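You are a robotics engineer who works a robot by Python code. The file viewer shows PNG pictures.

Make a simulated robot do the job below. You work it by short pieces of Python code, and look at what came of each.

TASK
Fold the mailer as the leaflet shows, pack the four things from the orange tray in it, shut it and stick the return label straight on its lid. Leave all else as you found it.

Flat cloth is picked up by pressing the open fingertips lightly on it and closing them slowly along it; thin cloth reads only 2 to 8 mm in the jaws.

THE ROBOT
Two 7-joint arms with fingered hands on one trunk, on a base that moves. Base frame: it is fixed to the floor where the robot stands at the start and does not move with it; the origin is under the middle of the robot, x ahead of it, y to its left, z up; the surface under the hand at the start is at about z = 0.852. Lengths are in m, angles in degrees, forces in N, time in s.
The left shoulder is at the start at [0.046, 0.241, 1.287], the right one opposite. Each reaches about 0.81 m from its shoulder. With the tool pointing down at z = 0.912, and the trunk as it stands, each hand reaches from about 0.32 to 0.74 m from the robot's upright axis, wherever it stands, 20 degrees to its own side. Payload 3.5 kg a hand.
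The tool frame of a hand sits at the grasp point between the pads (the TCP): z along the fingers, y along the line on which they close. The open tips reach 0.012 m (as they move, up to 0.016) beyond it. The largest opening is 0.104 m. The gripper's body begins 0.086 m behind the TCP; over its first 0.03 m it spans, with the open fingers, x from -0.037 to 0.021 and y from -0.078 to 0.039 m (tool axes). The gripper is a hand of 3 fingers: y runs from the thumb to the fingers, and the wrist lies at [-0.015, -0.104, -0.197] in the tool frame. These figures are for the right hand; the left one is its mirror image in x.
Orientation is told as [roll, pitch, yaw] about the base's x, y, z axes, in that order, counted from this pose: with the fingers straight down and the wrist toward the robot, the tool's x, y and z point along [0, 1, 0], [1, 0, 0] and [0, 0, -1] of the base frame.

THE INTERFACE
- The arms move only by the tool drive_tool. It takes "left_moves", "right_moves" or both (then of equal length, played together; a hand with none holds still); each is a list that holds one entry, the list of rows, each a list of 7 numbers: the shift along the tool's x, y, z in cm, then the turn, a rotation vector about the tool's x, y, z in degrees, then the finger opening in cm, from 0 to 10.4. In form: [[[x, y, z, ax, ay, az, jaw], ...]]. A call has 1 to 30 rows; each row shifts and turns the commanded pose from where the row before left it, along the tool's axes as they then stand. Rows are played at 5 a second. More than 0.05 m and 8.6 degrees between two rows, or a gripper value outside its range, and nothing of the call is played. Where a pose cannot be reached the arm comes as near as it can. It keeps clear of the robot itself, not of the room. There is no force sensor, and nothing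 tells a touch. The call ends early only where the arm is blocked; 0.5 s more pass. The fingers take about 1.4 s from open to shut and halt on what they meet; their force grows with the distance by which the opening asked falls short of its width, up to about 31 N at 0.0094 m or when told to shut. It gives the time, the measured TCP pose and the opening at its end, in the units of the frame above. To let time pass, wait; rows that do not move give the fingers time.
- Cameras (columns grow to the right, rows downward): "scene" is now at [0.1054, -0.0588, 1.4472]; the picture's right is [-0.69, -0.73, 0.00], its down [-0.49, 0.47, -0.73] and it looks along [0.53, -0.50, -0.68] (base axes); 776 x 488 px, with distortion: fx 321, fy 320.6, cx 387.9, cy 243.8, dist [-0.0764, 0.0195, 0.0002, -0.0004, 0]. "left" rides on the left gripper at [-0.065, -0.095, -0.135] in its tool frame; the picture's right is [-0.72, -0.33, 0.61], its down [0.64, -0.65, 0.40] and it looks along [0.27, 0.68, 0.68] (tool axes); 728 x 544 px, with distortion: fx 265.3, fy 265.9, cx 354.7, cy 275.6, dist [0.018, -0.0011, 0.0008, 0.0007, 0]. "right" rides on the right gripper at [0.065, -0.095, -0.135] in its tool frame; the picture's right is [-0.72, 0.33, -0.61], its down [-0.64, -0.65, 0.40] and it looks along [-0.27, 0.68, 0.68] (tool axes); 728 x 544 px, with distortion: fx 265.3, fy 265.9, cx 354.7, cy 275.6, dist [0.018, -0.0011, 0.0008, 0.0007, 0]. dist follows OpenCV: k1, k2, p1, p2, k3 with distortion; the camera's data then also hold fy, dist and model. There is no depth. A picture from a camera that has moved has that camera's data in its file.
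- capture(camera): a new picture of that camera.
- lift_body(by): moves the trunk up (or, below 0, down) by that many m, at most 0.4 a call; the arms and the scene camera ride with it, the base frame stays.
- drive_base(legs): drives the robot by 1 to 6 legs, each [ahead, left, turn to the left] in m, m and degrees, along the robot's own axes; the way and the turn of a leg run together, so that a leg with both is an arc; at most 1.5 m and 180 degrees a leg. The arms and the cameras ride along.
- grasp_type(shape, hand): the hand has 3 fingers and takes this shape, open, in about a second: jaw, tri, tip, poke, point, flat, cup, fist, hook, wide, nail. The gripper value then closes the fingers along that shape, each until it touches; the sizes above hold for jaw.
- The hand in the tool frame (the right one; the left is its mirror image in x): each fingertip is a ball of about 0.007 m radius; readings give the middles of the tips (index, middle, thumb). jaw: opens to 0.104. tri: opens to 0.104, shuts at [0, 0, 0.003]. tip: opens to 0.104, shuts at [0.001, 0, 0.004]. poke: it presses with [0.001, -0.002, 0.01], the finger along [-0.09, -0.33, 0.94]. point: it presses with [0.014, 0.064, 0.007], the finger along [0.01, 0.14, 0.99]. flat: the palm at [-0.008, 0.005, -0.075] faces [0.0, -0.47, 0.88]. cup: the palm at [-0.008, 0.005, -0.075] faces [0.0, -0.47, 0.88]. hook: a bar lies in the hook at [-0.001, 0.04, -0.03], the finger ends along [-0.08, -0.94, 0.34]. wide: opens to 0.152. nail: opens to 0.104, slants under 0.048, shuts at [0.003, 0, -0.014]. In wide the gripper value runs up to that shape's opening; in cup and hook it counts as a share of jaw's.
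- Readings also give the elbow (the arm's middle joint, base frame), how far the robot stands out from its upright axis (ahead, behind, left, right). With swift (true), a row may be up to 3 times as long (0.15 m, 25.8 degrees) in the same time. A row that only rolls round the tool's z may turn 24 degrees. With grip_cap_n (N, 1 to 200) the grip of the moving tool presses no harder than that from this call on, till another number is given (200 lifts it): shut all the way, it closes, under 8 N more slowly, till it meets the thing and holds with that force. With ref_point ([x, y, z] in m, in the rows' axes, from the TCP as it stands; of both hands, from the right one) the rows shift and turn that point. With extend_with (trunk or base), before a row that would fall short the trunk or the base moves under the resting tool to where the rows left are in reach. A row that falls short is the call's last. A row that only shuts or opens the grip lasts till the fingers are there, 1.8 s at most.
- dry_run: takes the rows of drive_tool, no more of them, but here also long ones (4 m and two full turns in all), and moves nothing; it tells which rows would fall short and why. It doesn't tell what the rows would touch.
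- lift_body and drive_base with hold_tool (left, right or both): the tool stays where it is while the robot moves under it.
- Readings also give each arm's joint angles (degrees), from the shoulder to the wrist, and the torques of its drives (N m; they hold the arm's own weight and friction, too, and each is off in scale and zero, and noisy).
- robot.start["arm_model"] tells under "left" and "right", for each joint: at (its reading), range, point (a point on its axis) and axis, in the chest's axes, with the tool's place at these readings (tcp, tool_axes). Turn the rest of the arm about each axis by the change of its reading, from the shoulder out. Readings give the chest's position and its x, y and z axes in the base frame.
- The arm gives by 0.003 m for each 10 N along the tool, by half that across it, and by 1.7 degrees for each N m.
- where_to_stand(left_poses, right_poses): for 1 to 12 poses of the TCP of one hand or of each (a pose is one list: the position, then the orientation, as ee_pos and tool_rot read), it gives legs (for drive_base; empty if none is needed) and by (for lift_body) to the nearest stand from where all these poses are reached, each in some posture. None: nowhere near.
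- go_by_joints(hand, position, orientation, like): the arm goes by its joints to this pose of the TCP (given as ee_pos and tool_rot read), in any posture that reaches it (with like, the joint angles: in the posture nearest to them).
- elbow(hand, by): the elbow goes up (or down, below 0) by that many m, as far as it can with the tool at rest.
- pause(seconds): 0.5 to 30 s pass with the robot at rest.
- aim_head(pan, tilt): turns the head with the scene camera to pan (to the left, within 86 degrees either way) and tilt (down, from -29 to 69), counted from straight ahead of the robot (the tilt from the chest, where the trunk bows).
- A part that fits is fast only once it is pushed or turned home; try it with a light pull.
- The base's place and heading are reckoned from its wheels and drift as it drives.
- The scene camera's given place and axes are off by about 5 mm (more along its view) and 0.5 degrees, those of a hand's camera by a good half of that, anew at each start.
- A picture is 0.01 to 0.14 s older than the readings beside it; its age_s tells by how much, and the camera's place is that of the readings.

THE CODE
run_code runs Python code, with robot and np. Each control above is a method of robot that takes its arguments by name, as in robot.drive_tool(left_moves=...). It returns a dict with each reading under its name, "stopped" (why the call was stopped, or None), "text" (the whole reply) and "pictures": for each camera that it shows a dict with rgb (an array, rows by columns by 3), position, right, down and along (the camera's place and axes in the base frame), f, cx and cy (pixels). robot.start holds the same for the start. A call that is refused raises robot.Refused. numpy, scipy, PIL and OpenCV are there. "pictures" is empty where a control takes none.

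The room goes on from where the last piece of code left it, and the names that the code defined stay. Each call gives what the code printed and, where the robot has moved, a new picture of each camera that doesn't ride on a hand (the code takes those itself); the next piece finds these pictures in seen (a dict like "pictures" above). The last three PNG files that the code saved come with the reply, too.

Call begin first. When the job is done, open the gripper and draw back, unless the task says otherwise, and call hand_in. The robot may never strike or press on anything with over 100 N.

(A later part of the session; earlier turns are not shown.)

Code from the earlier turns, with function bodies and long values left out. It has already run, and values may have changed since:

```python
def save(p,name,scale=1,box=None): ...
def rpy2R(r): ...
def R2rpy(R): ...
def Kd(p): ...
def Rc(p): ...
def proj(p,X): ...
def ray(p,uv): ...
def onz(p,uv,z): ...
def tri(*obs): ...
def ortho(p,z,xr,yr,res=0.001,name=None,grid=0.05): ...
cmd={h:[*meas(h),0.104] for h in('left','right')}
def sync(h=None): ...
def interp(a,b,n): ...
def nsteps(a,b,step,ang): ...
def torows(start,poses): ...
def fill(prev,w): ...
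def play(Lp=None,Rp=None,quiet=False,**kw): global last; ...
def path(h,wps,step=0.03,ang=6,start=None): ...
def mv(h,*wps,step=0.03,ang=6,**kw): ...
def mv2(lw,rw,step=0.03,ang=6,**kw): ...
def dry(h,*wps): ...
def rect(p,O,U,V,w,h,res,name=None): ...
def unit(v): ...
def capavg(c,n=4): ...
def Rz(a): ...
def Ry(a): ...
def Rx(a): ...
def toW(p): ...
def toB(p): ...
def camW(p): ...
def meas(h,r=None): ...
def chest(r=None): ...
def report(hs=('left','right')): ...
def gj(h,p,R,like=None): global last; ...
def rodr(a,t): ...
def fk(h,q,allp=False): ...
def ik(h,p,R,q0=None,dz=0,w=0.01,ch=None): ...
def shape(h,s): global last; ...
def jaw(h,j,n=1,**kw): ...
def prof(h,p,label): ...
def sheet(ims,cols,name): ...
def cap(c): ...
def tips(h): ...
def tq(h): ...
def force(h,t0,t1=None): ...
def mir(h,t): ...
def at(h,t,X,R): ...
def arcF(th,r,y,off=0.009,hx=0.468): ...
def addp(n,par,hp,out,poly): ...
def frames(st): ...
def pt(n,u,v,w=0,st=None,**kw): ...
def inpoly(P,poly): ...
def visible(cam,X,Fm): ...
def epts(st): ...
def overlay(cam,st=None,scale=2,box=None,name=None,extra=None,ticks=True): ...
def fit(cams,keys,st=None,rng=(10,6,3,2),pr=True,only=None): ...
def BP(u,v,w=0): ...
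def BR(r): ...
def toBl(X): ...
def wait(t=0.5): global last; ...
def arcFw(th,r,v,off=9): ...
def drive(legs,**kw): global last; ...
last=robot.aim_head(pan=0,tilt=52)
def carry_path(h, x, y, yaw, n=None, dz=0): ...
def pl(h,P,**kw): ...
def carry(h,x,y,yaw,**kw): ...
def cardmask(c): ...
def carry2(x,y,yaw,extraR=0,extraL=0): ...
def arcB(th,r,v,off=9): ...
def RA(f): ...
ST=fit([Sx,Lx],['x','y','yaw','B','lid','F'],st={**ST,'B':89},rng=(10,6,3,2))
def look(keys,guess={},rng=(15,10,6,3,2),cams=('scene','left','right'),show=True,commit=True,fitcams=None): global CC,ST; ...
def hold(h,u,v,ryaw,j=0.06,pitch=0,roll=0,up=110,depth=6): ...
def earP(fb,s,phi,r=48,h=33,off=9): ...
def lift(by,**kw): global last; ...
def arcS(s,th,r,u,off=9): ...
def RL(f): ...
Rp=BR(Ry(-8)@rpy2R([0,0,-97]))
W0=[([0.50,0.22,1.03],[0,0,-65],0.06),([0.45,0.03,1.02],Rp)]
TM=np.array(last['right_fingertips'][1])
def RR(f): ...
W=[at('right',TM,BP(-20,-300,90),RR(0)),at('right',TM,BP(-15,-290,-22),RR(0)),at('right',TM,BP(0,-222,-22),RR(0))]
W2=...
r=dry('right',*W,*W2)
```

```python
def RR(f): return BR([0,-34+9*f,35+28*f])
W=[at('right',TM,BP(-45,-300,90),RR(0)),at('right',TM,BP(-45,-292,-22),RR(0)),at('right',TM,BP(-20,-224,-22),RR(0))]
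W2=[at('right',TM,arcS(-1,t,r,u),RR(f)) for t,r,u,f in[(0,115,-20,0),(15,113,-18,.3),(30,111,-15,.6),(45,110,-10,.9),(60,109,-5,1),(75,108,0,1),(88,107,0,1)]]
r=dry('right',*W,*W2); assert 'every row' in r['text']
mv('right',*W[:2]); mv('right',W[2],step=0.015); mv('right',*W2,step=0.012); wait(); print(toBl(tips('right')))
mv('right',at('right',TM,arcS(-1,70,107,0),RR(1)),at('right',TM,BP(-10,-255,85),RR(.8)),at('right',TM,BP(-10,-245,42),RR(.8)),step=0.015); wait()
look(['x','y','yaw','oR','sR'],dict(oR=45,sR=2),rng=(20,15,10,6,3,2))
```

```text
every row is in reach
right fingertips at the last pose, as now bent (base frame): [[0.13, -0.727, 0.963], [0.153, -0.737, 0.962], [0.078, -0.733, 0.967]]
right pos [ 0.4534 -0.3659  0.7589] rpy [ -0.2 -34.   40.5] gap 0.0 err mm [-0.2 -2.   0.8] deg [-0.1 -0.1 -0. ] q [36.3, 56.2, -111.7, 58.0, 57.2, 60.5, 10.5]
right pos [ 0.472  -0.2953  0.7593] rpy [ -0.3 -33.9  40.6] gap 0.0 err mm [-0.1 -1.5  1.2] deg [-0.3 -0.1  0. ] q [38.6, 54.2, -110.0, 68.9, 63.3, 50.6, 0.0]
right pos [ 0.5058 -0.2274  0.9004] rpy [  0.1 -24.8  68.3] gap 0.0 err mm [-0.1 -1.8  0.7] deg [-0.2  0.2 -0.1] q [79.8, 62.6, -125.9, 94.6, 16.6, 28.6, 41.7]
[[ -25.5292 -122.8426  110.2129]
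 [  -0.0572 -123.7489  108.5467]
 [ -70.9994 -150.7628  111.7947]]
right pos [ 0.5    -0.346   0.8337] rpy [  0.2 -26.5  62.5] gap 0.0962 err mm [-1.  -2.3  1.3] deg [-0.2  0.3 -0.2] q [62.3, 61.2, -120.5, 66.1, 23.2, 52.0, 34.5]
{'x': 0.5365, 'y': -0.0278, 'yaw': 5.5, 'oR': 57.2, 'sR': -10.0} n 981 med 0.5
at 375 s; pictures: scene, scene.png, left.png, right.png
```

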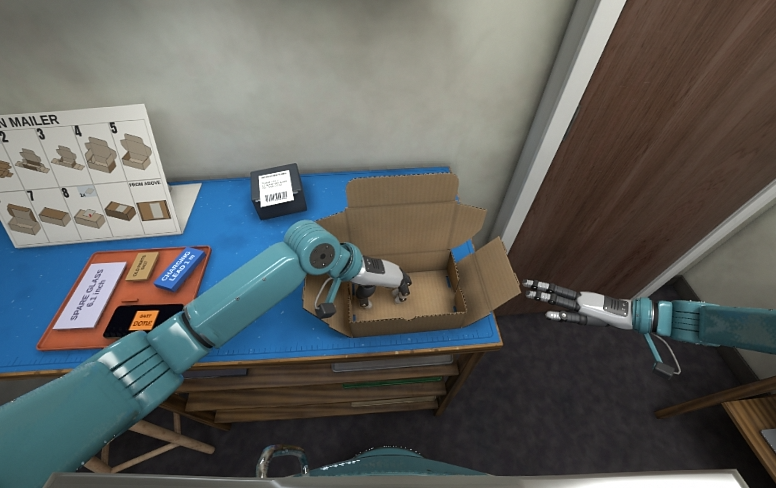

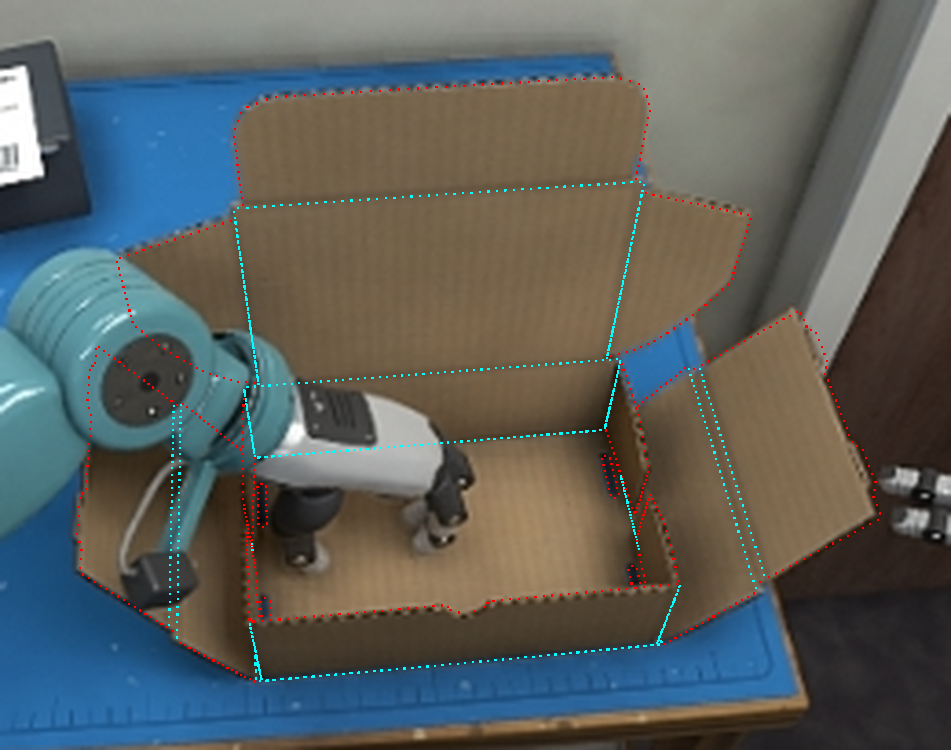

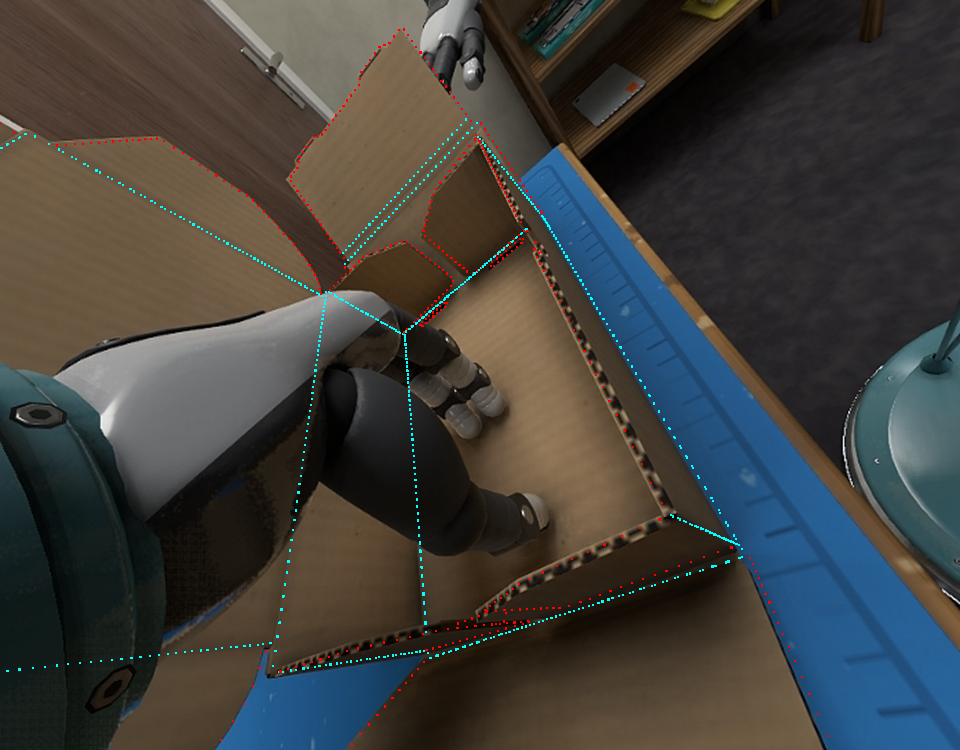

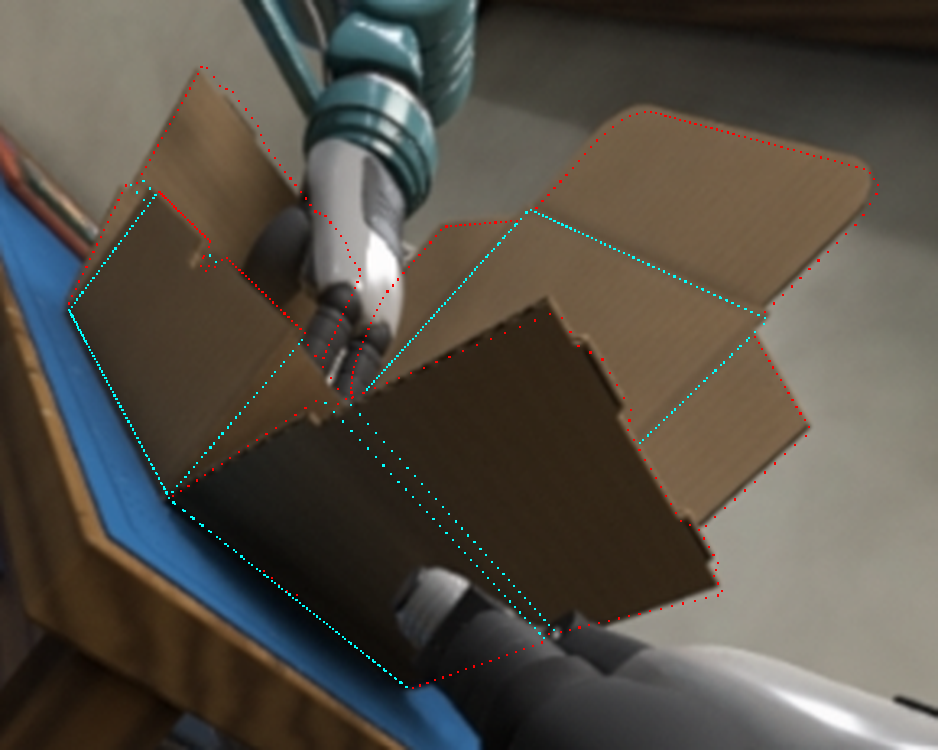

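```python
mv('right',*[at('right',TM,arcS(-1,t,48,10),RR(1)) for t in (38,50,62,75,85,92)],step=0.01); wait(1); print(toBl(tips('right')))
st=look(['oR','sR'],dict(oR=92,sR=0),commit=False,show=False,rng=(6,3,2),cams=('scene','left')); overlay(CC['left'],st,scale=None,name='l.png')
mv('right',at('right',TM,arcS(-1,70,50,10),RR(1)),at('right',TM,BP(0,-200,42),RR(1)),at('right',TM,BP(-20,-260,80),RR(.8)),at('right',TM,BP(-20,-260,170),RR(.8)),step=0.02,quiet=True)
shape('right','jaw')
Rj=BR([0,-25,88])
print(ik('right',BP(0,-230,130),Rj))
dry('right',(BP(0,-250,150),Rj))
```

```text
right pos [ 0.5148 -0.2233  0.8416] rpy [  0.1 -24.8  68. ] gap 0.0002 err mm [-0.  -3.1  0.2] deg [-0.2  0.2 -0.5] q [68.1, 54.4, -120.9, 81.0, 22.5, 33.4, 34.6]
[[ -14.6188 -118.3494   47.5731]
 [  10.1956 -118.4971   47.9608]
 [ -60.6236 -145.4012   52.2868]]
{'oR': 91.5, 'sR': 2.8} n 664 med 0.5
right jaw [[0.0061, 0.0556, 0.0044], [-0.0103, 0.0622, 0.0039], [0.0124, -0.0512, 0.0048]] 0.0993
(array([ 44.,  46., -37.,  68., 118., -86., -90.]), np.float64(0.0), np.float64(0.0), array([ 0.31, -0.44,  1.14]))
every row is in reach
right fingertips at the last pose, as now bent (base frame): [[0.119, -0.807, 1.025], [0.136, -0.809, 1.028], [0.071, -0.893, 0.98]]
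at 385 s; pictures: scene, l.png
```

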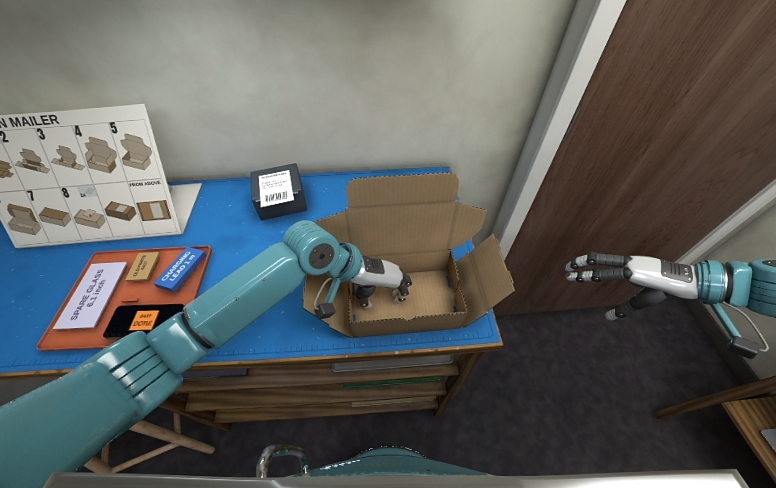

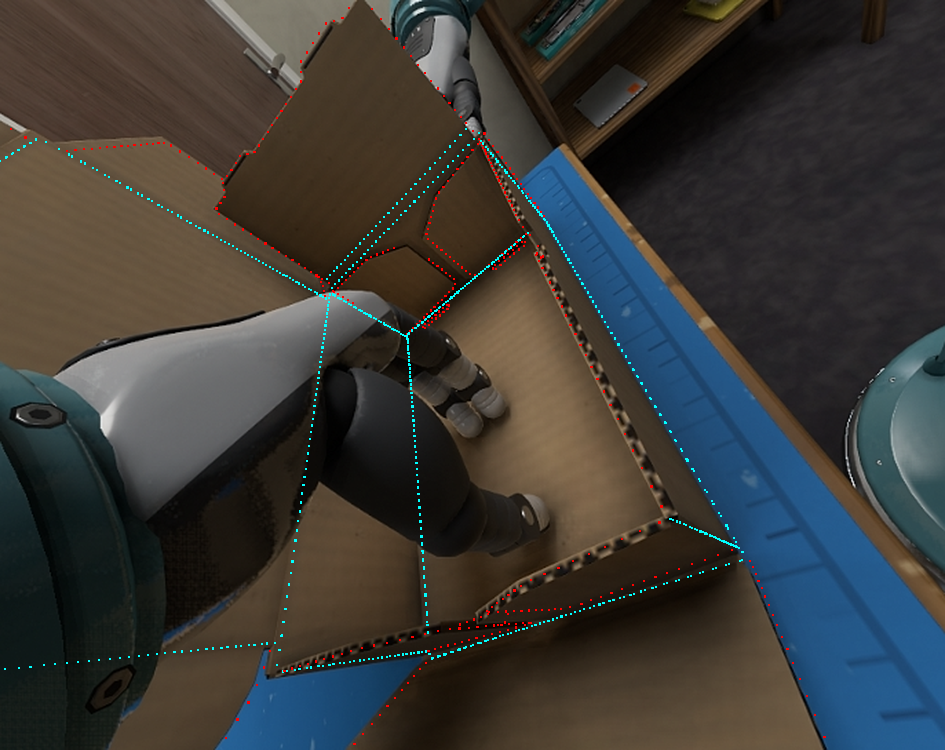

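```python
def rollpose(side,s,hh,pitch,g,u=0):
    # side -1: right hand at right wall; fingertip pair centre at (s inward of hinge, height hh)
    h='right' if side<0 else 'left'; R=BR([0,pitch,-90*side])
    p,_=at(h,[-0.0025,g/2+0.0075,0.004],BP(u,side*(108.3-s),hh),R); return (p,R,g)
def rollF(al,r,off=9):
    a=np.radians(al); hs=6.5*np.sin(a/2); hh=68.7+6.5*np.cos(a/2)
    return hs+r*np.sin(a)-off*np.cos(a),hh+r*np.cos(a)+off*np.sin(a)
def rollwp(side,al,r,pitch,g=None,ts=-10,u=0):
    s,hh=rollF(al,r)
    if g is None: g=((s-ts)/np.cos(np.radians(pitch))-15.5)/1000
    return rollpose(side,s,hh,pitch,g,u)
def rollA(side): return [rollpose(side,-100,105,-42,0.06),rollpose(side,-70,103,-42,0.06),rollpose(side,-40,116,-42,0.06),rollpose(side,-10,122,-41,0.06),rollwp(side,30,54,-40,0.06),rollwp(side,45,53,-36,0.062),rollwp(side,60,52,-32,0.064),rollwp(side,75,51,-28,0.064),rollwp(side,90,50,-25,ts=-13),rollwp(side,105,49,-21,ts=-11),rollwp(side,120,47,-17)]
def rollB(side): return [rollwp(side,135,46,-12),rollwp(side,150,45,-8),rollwp(side,162,44,-4)]
W=rollA(-1)
for w in W+rollB(-1): print(toBl(w[0]).round(0),round(w[2],3))
pre=rollpose(-1,-125,150,-35,0.06)
r=dry('right',pre,*W,*rollB(-1)); assert 'every row' in r['text']
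mv('right',pre,W[0]); wait(); print(toBl(tips('right')))
mv('right',*W[1:7],step=0.007); wait(); print(toBl(tips('right')))
st=look(['oR','sR','iR'],dict(oR=90,sR=32,iR=28),commit=False)
```

```text
[  -2. -239.   83.] 0.06
[  -2. -209.   81.] 0.06
[  -2. -179.   94.] 0.06
[  -3. -149.  100.] 0.06
[  -3. -119.  105.] 0.06
[  -2. -108.   99.] 0.062
[  -2. -100.   91.] 0.064
[ -2. -94.  81.] 0.064
[ -3. -89.  70.] 0.059
[ -2. -88.  60.] 0.055
[ -3. -89.  51.] 0.048
[ -3. -91.  43.] 0.041
[ -3. -95.  37.] 0.032
[ -2. -99.  33.] 0.023
every row is in reach
right fingertips at the last pose, as now bent (base frame): [[0.177, -0.664, 0.888], [0.195, -0.665, 0.888], [0.129, -0.76, 0.881]]
right pos [ 0.557  -0.2665  0.939 ] rpy [  0.1 -42.   95.1] gap 0.0647 err mm [ 0.2 -0.7  1.1] deg [-0.   0.1 -0.3] q [66.3, 35.5, -112.2, 25.6, 6.3, 98.7, 50.5]
[[  -7.6633 -209.8194  105.1973]
 [   8.3339 -210.5236  105.2597]
 [  -3.11   -260.8278   60.4864]]
right pos [ 0.5451 -0.1307  0.9463] rpy [ -0.  -32.1  95.4] gap 0.0651 err mm [ 1.5 -3.   0.7] deg [ 0.1  0.  -0.1] q [80.9, 41.2, -118.9, 72.7, 1.2, 55.3, 57.0]
[[  -6.8664  -67.6501  109.5248]
 [   9.2335  -67.7231  108.804 ]
 [  -1.9958 -135.7667   67.3492]]
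{'oR': 92.1, 'sR': 89.6, 'iR': -41.8} n 832 med 0.5
at 393 s; pictures: scene, scene.png, left.png, right.png
```

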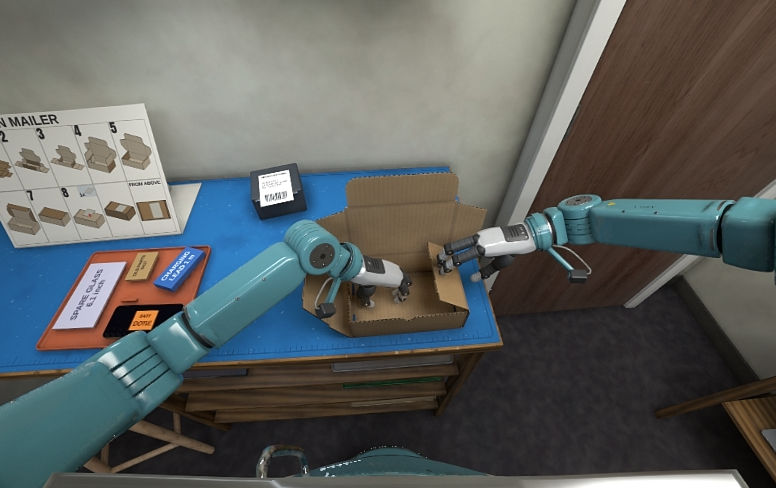

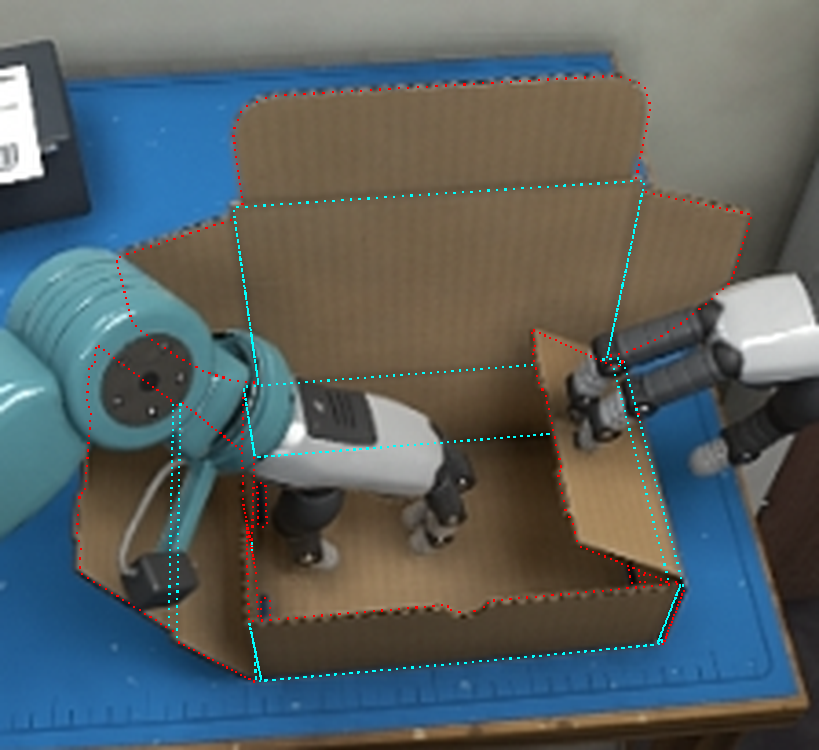

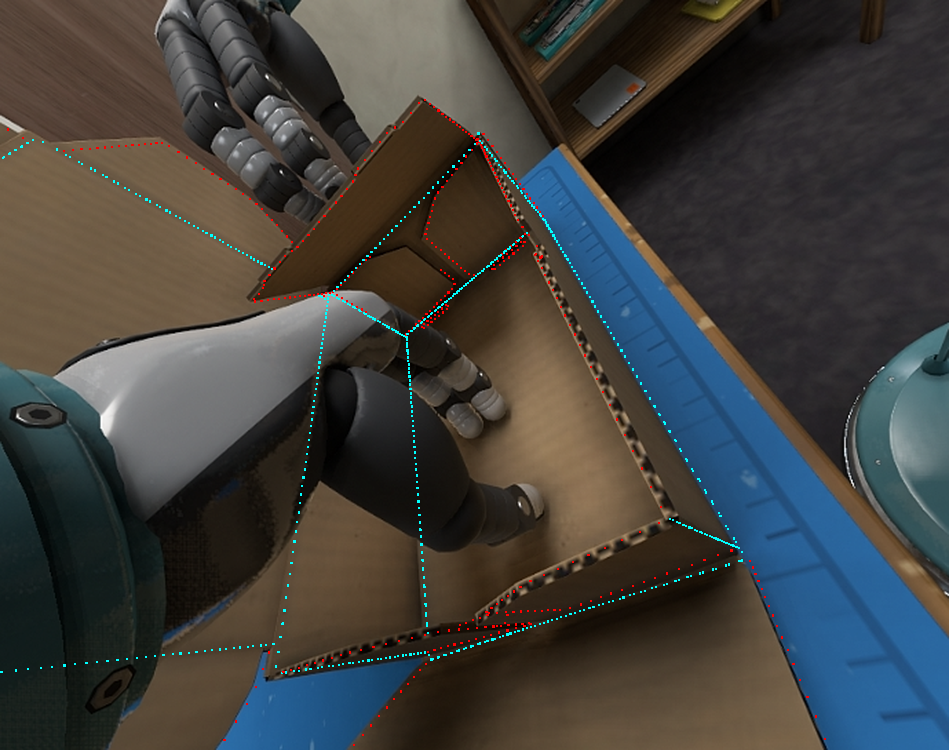

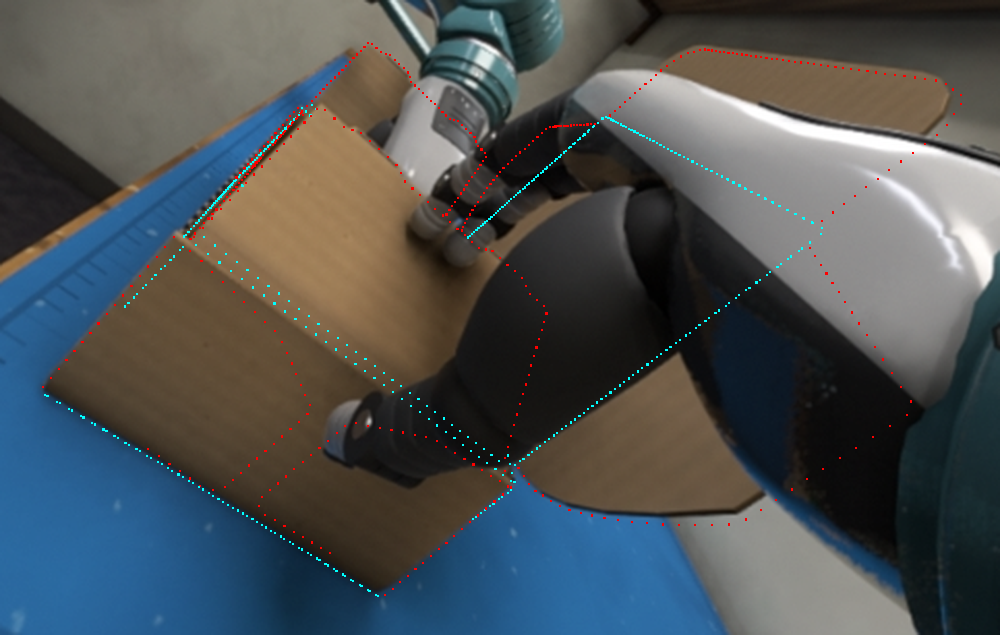

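```python
mv('right',*W[7:],step=0.005); wait(); print(toBl(tips('right')))
st=look(['oR','iR','F'],dict(oR=90,sR=70,iR=45),commit=False)
```

```text
right pos [ 0.5437 -0.1199  0.906 ] rpy [ -0.2 -16.9  95.3] gap 0.0483 err mm [ 1.3 -3.4  0.2] deg [-0.1 -0.2 -0.3] q [86.6, 35.5, -127.3, 77.7, -6.4, 40.3, 65.2]
[[  -7.7494  -61.875    56.9417]
 [   9.6561  -60.1575   56.6995]
 [  -0.5474 -122.0111   38.8057]]
{'oR': 91.3, 'iR': 44.3, 'F': 91.8} n 866 med 0.5
at 396 s; pictures: scene, scene.png, left.png, right.png
```

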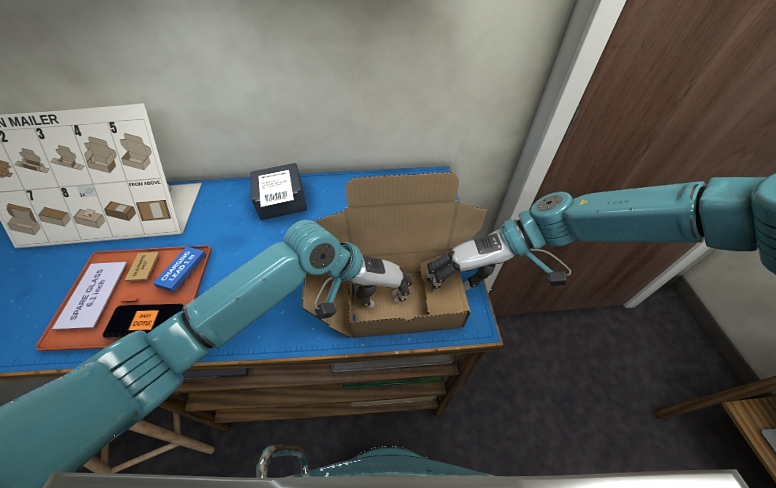

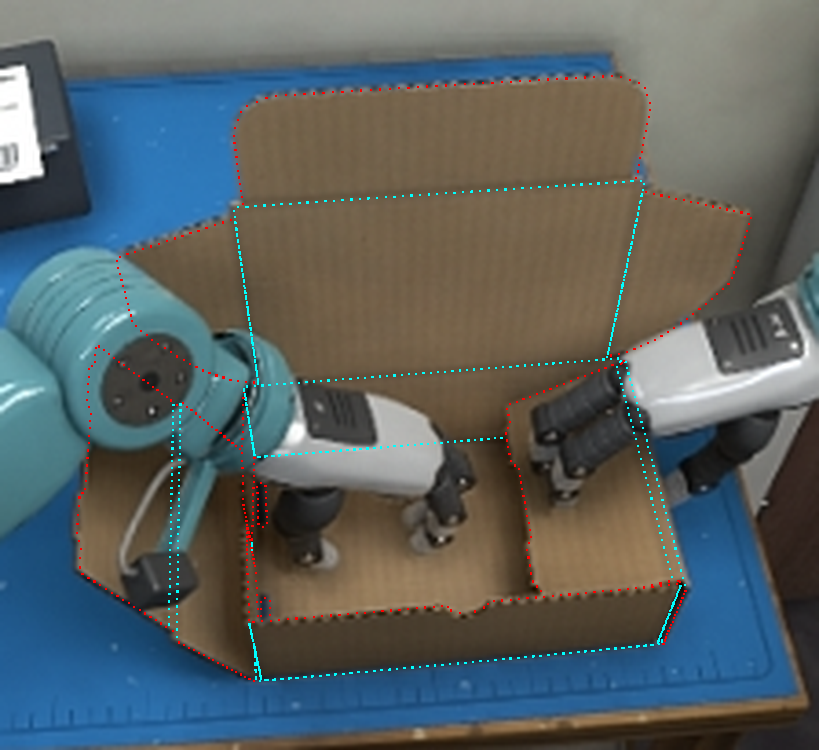

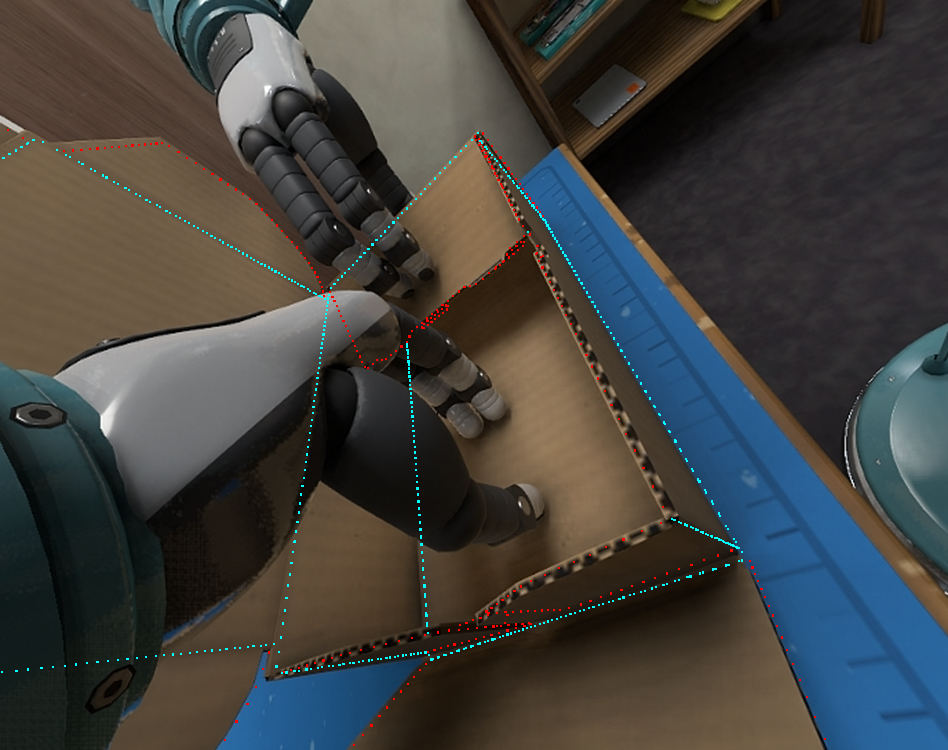

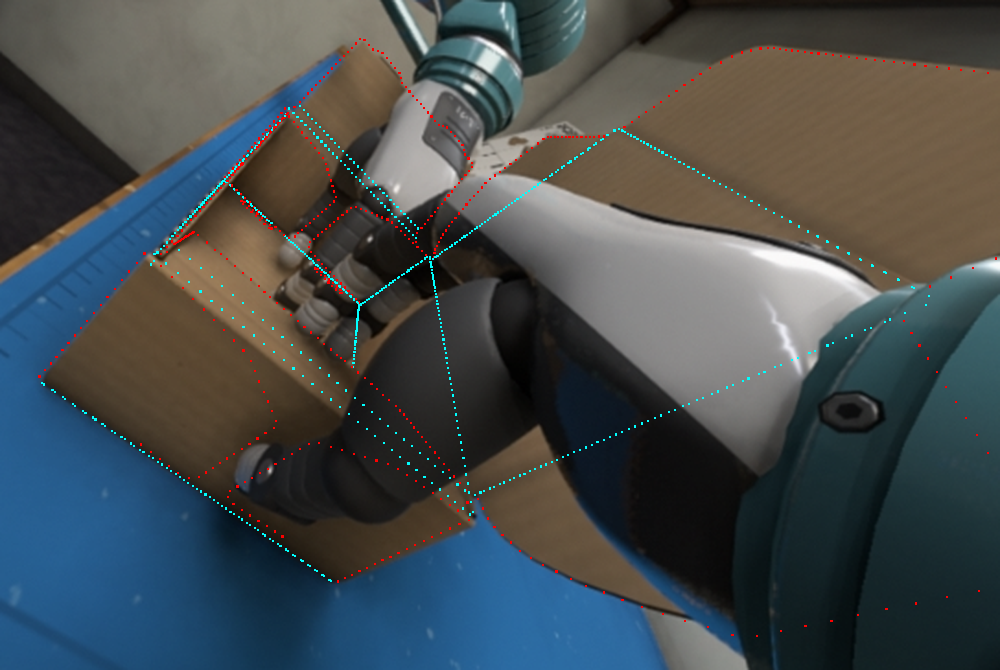

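```python
def sh(w,d): return (w[0]+Rz(ST['yaw'])@np.array(d)/1000,)+tuple(w[1:])
mv('right',*[sh(w,[0,2,0]) for w in rollB(-1)],step=0.004); wait(); print(toBl(tips('right')))
st=look(['oR','iR','F'],dict(oR=90,sR=85,iR=72),commit=False)
```

```text
right pos [ 0.544  -0.1266  0.8901] rpy [ 0.  -4.1 95.3] gap 0.0292 err mm [ 0.8 -1.9  1.8] deg [ 0.1  0.  -0.2] q [91.3, 31.2, -132.4, 81.1, -20.8, 32.3, 81.8]
[[  -8.885   -83.8099   30.1979]
 [   8.7177  -83.3034   30.7079]
 [  -3.5931 -117.1069   30.167 ]]
{'oR': 90.5, 'iR': 70.8, 'F': 91.7} n 745 med 0.5
at 399 s; pictures: scene, scene.png, left.png, right.png
```

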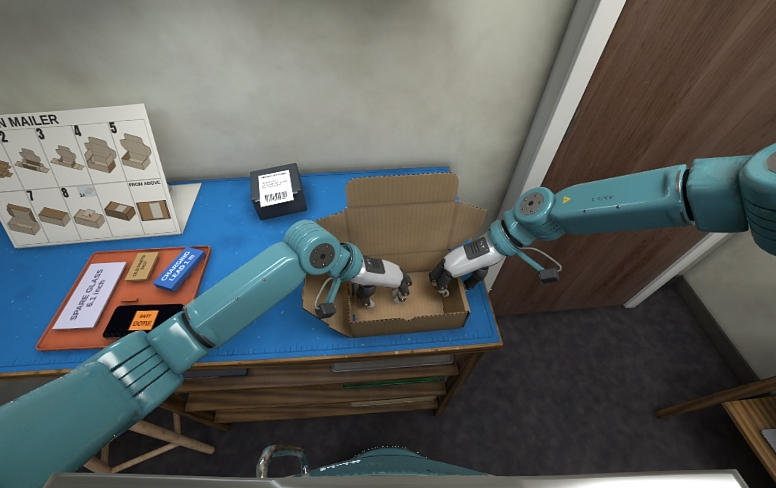

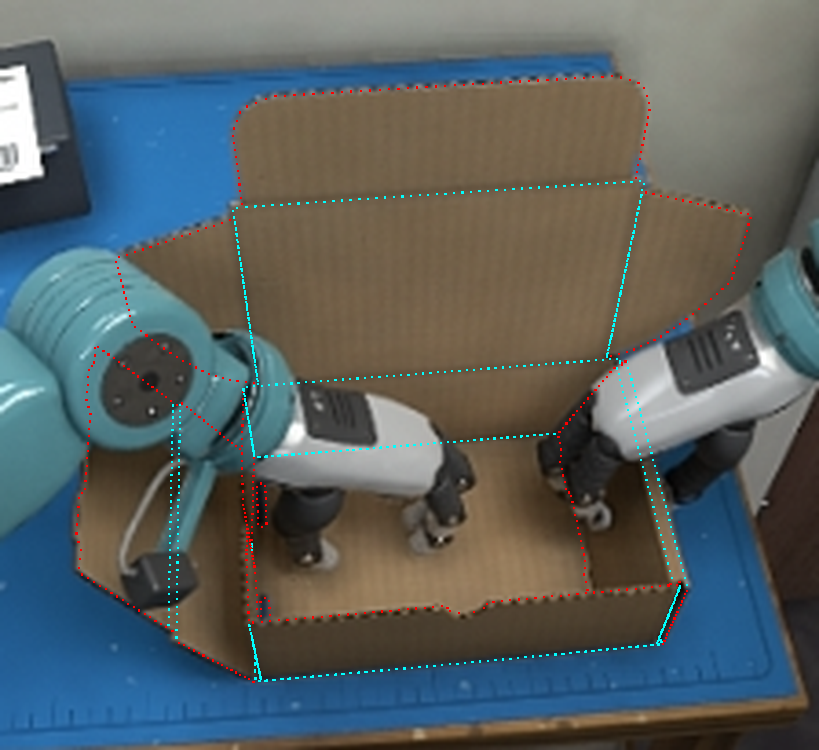

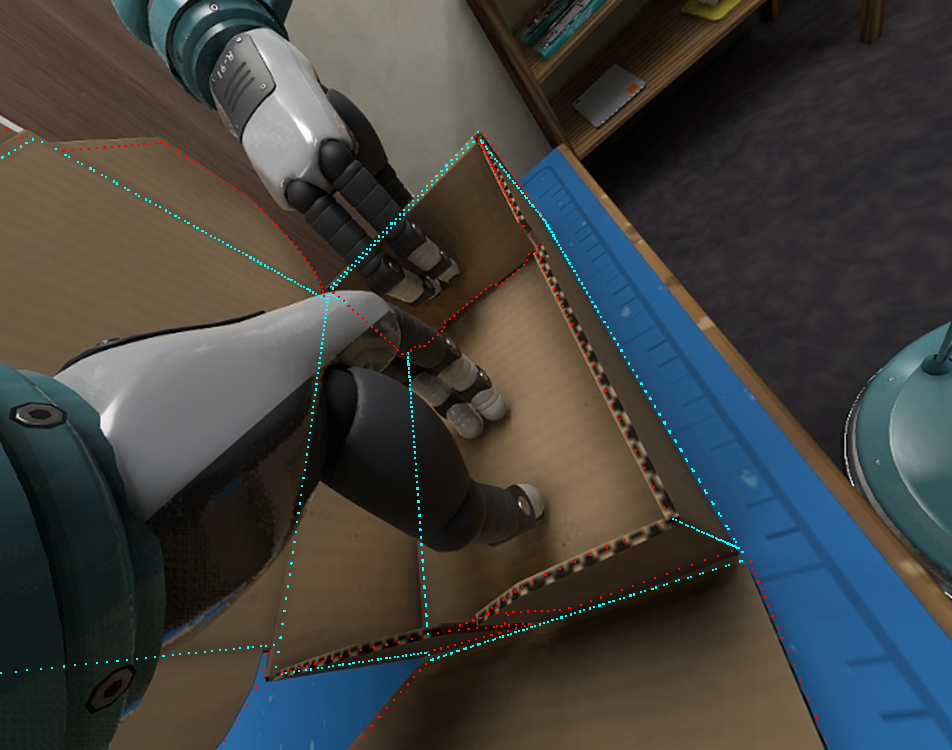

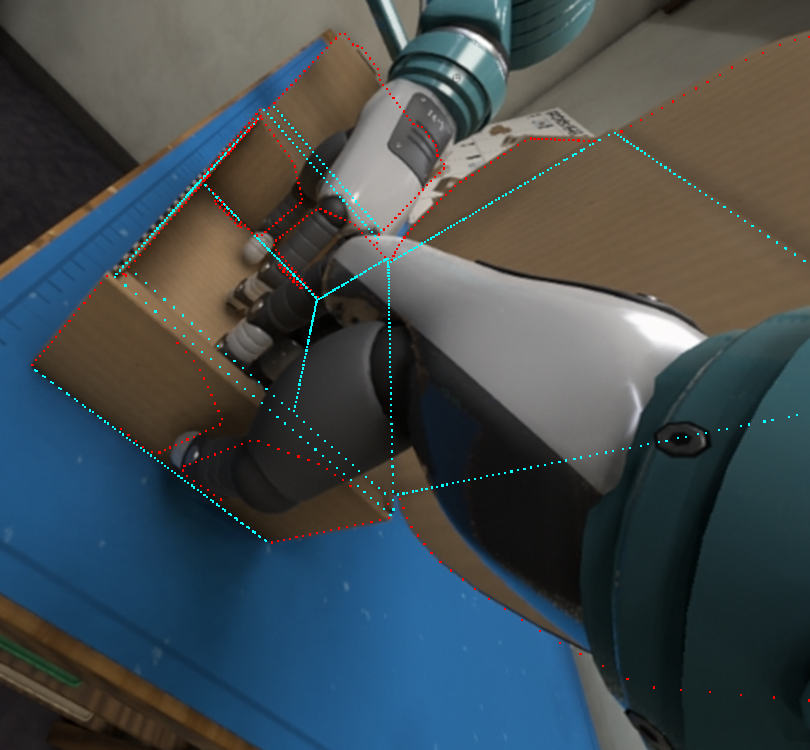

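```python
Rz0=BR([0,-1,90])
mv('right',(BP(-2.5,-100,30),Rz0,0.016),(BP(-2.5,-103,28),Rz0,0.010),step=0.002); wait(); print(toBl(tips('right')),last['right_finger_gap'])
mv('right',(BP(-2.5,-104,27),Rz0,0.003),step=0.002); wait(); print(toBl(tips('right')),last['right_finger_gap'])
st=look(['oR','iR','F'],dict(oR=90,sR=90,iR=88),commit=False,show=False)
save(CC['left'],'l.png',3.5,(280,60,520,320)); overlay(CC['scene'],st,scale=5,box=(400,240,510,350),name='s.png')
```

```text
right pos [ 0.5436 -0.128   0.8873] rpy [ 0.2 -1.4 95.4] gap 0.0197 err mm [-0.3  2.6  4.3] deg [ 0.4  0.2 -0.1] q [90.9, 30.9, -130.9, 81.3, -28.3, 32.4, 88.8]
[[  -8.3211  -84.457    29.7326]
 [   9.2831  -83.2152   29.7053]
 [  -3.9157 -113.5878   29.9548]] 0.0186
right pos [ 0.5415 -0.1294  0.8854] rpy [ 0.2 -1.6 95.8] gap 0.018 err mm [-2.4  2.2  3.4] deg [0.6 0.3 0.3] q [90.8, 31.1, -130.7, 81.3, -28.3, 32.7, 88.4]
[[  -4.3469  -85.8888   28.0623]
 [   7.5463  -84.9975   27.8446]
 [  -3.8453 -114.2734   27.2187]] 0.018
{'oR': 89.9, 'iR': 101.0, 'F': 92.1} n 686 med 0.5
at 402 s; pictures: scene, l.png, s.png
```

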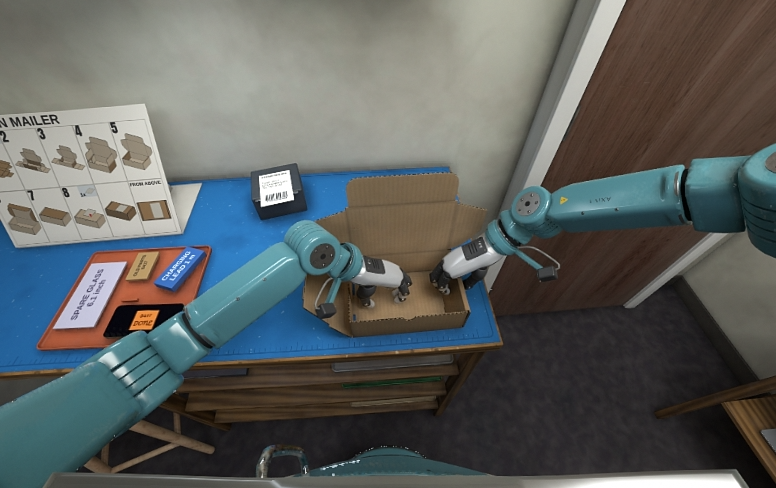

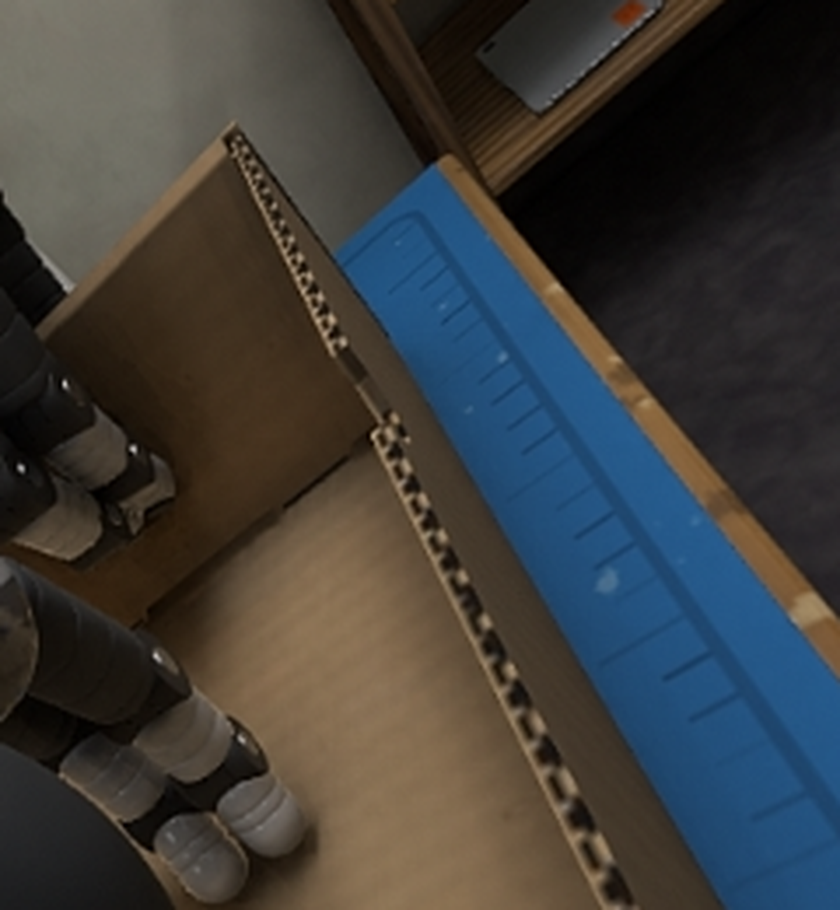

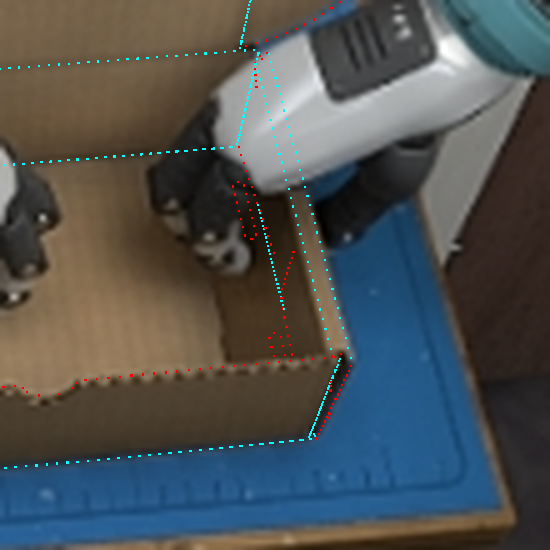

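```python
tqa=tq('right')
for hh in (30,33,35):
    mv('right',(BP(-2.5,-104,hh),Rz0,0.0),step=0.002,quiet=True); wait(); print(hh,toBl(meas('right')[0]).round(1),toBl(tips('right')).round(1).tolist(),last['right_finger_gap'],force('right',tqa).round(1))
CC={c:capavg(c,2) for c in ('left','scene')}
save(CC['left'],'l.png',3.5,(280,60,520,320)); overlay(CC['scene'],{**ST,'oR':90,'sR':90,'iR':90},scale=5,box=(400,240,510,350),name='s.png')
```

```text
30 [  -3.4 -106.3   30.9] [[-9.6, -96.8, 28.1], [8.9, -95.2, 29.1], [-3.1, -113.8, 29.5]] 0.0113 [  4.   -7.5 -13.7]
33 [  -2.4 -105.9   31.3] [[-5.3, -95.1, 29.5], [9.9, -94.8, 29.4], [-0.9, -113.8, 30.2]] 0.0112 [  3.2  -6.4 -22.2]
35 [  -1.8 -105.7   33.6] [[-4.7, -95.9, 30.1], [10.5, -94.7, 31.7], [0.7, -114.0, 32.0]] 0.0112 [  3.3  -5.  -22.5]
at 406 s; pictures: scene, l.png, s.png
```

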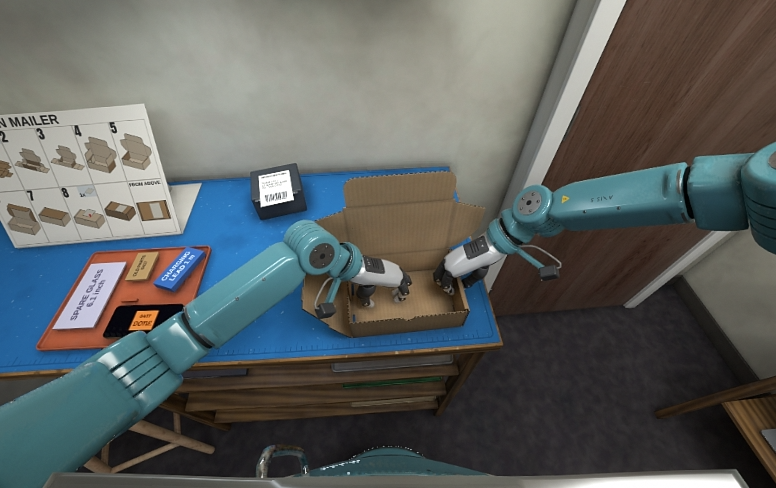

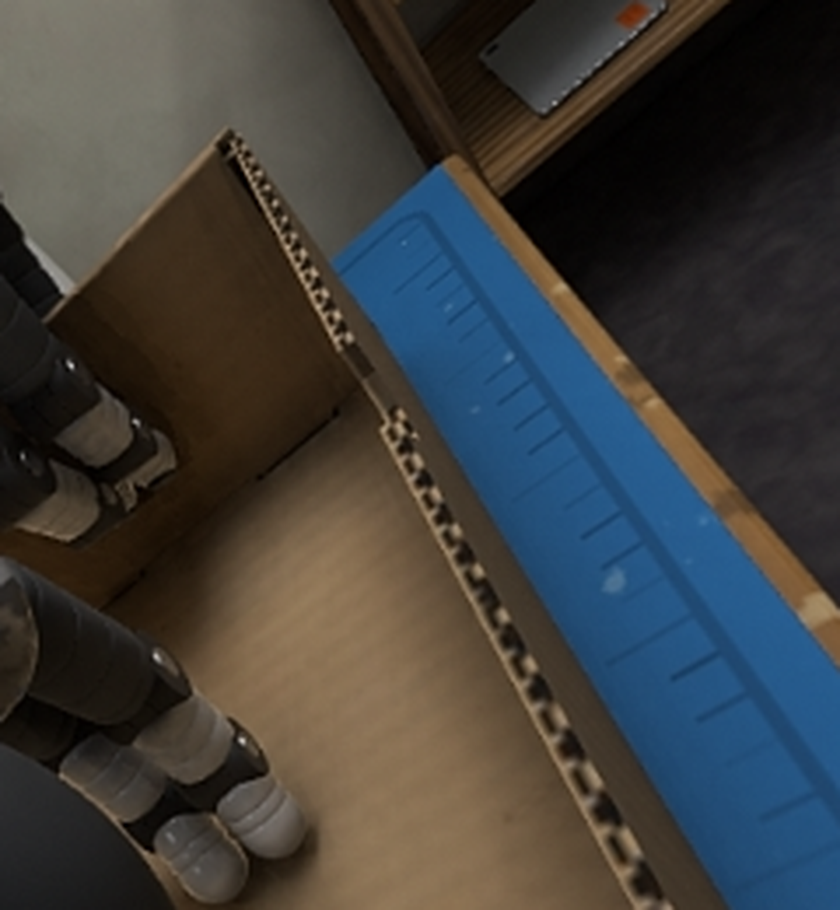

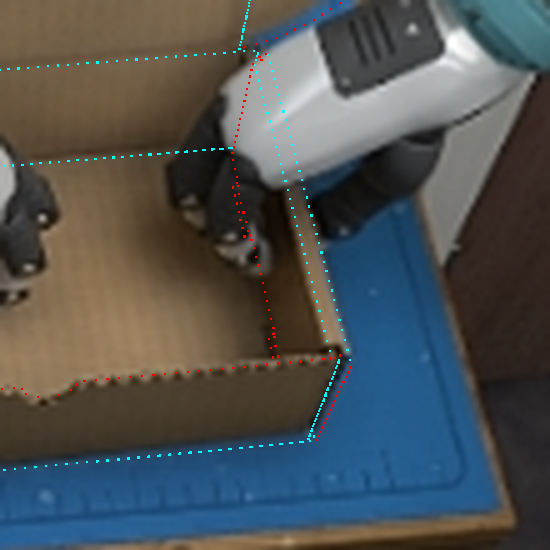

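```python
mv('right',(BP(-2.5,-104,28),Rz0,0.0),step=0.002,quiet=True)
mv('right',(BP(-2.5,-103,28),Rz0,0.02),(BP(-2.5,-100,28),Rz0,0.05),step=0.001,quiet=True); wait()
mv('right',(BP(-2.5,-100,110),),(BP(-30,-190,150),BR([0,-5,75])),step=0.02); wait()
look(['x','y','yaw','oR','F','B'],dict(oR=90,sR=90,iR=90))
save(CC['left'],'left.png',3.5,(280,60,520,320))
```

```text
right pos [ 0.5258 -0.2215  1.0038] rpy [-0.2 -4.9 80.5] gap 0.0491 err mm [ 1.  -1.6 -1.2] deg [-0.1 -0.2 -0. ] q [104.8, 60.3, -124.9, 104.1, -47.9, 37.0, 113.1]
{'x': 0.5384, 'y': -0.0262, 'yaw': 6.2, 'oR': 90.6, 'F': 90.0, 'B': 88.0} n 838 med 0.48
at 414 s; pictures: scene, scene.png, right.png, left.png
```

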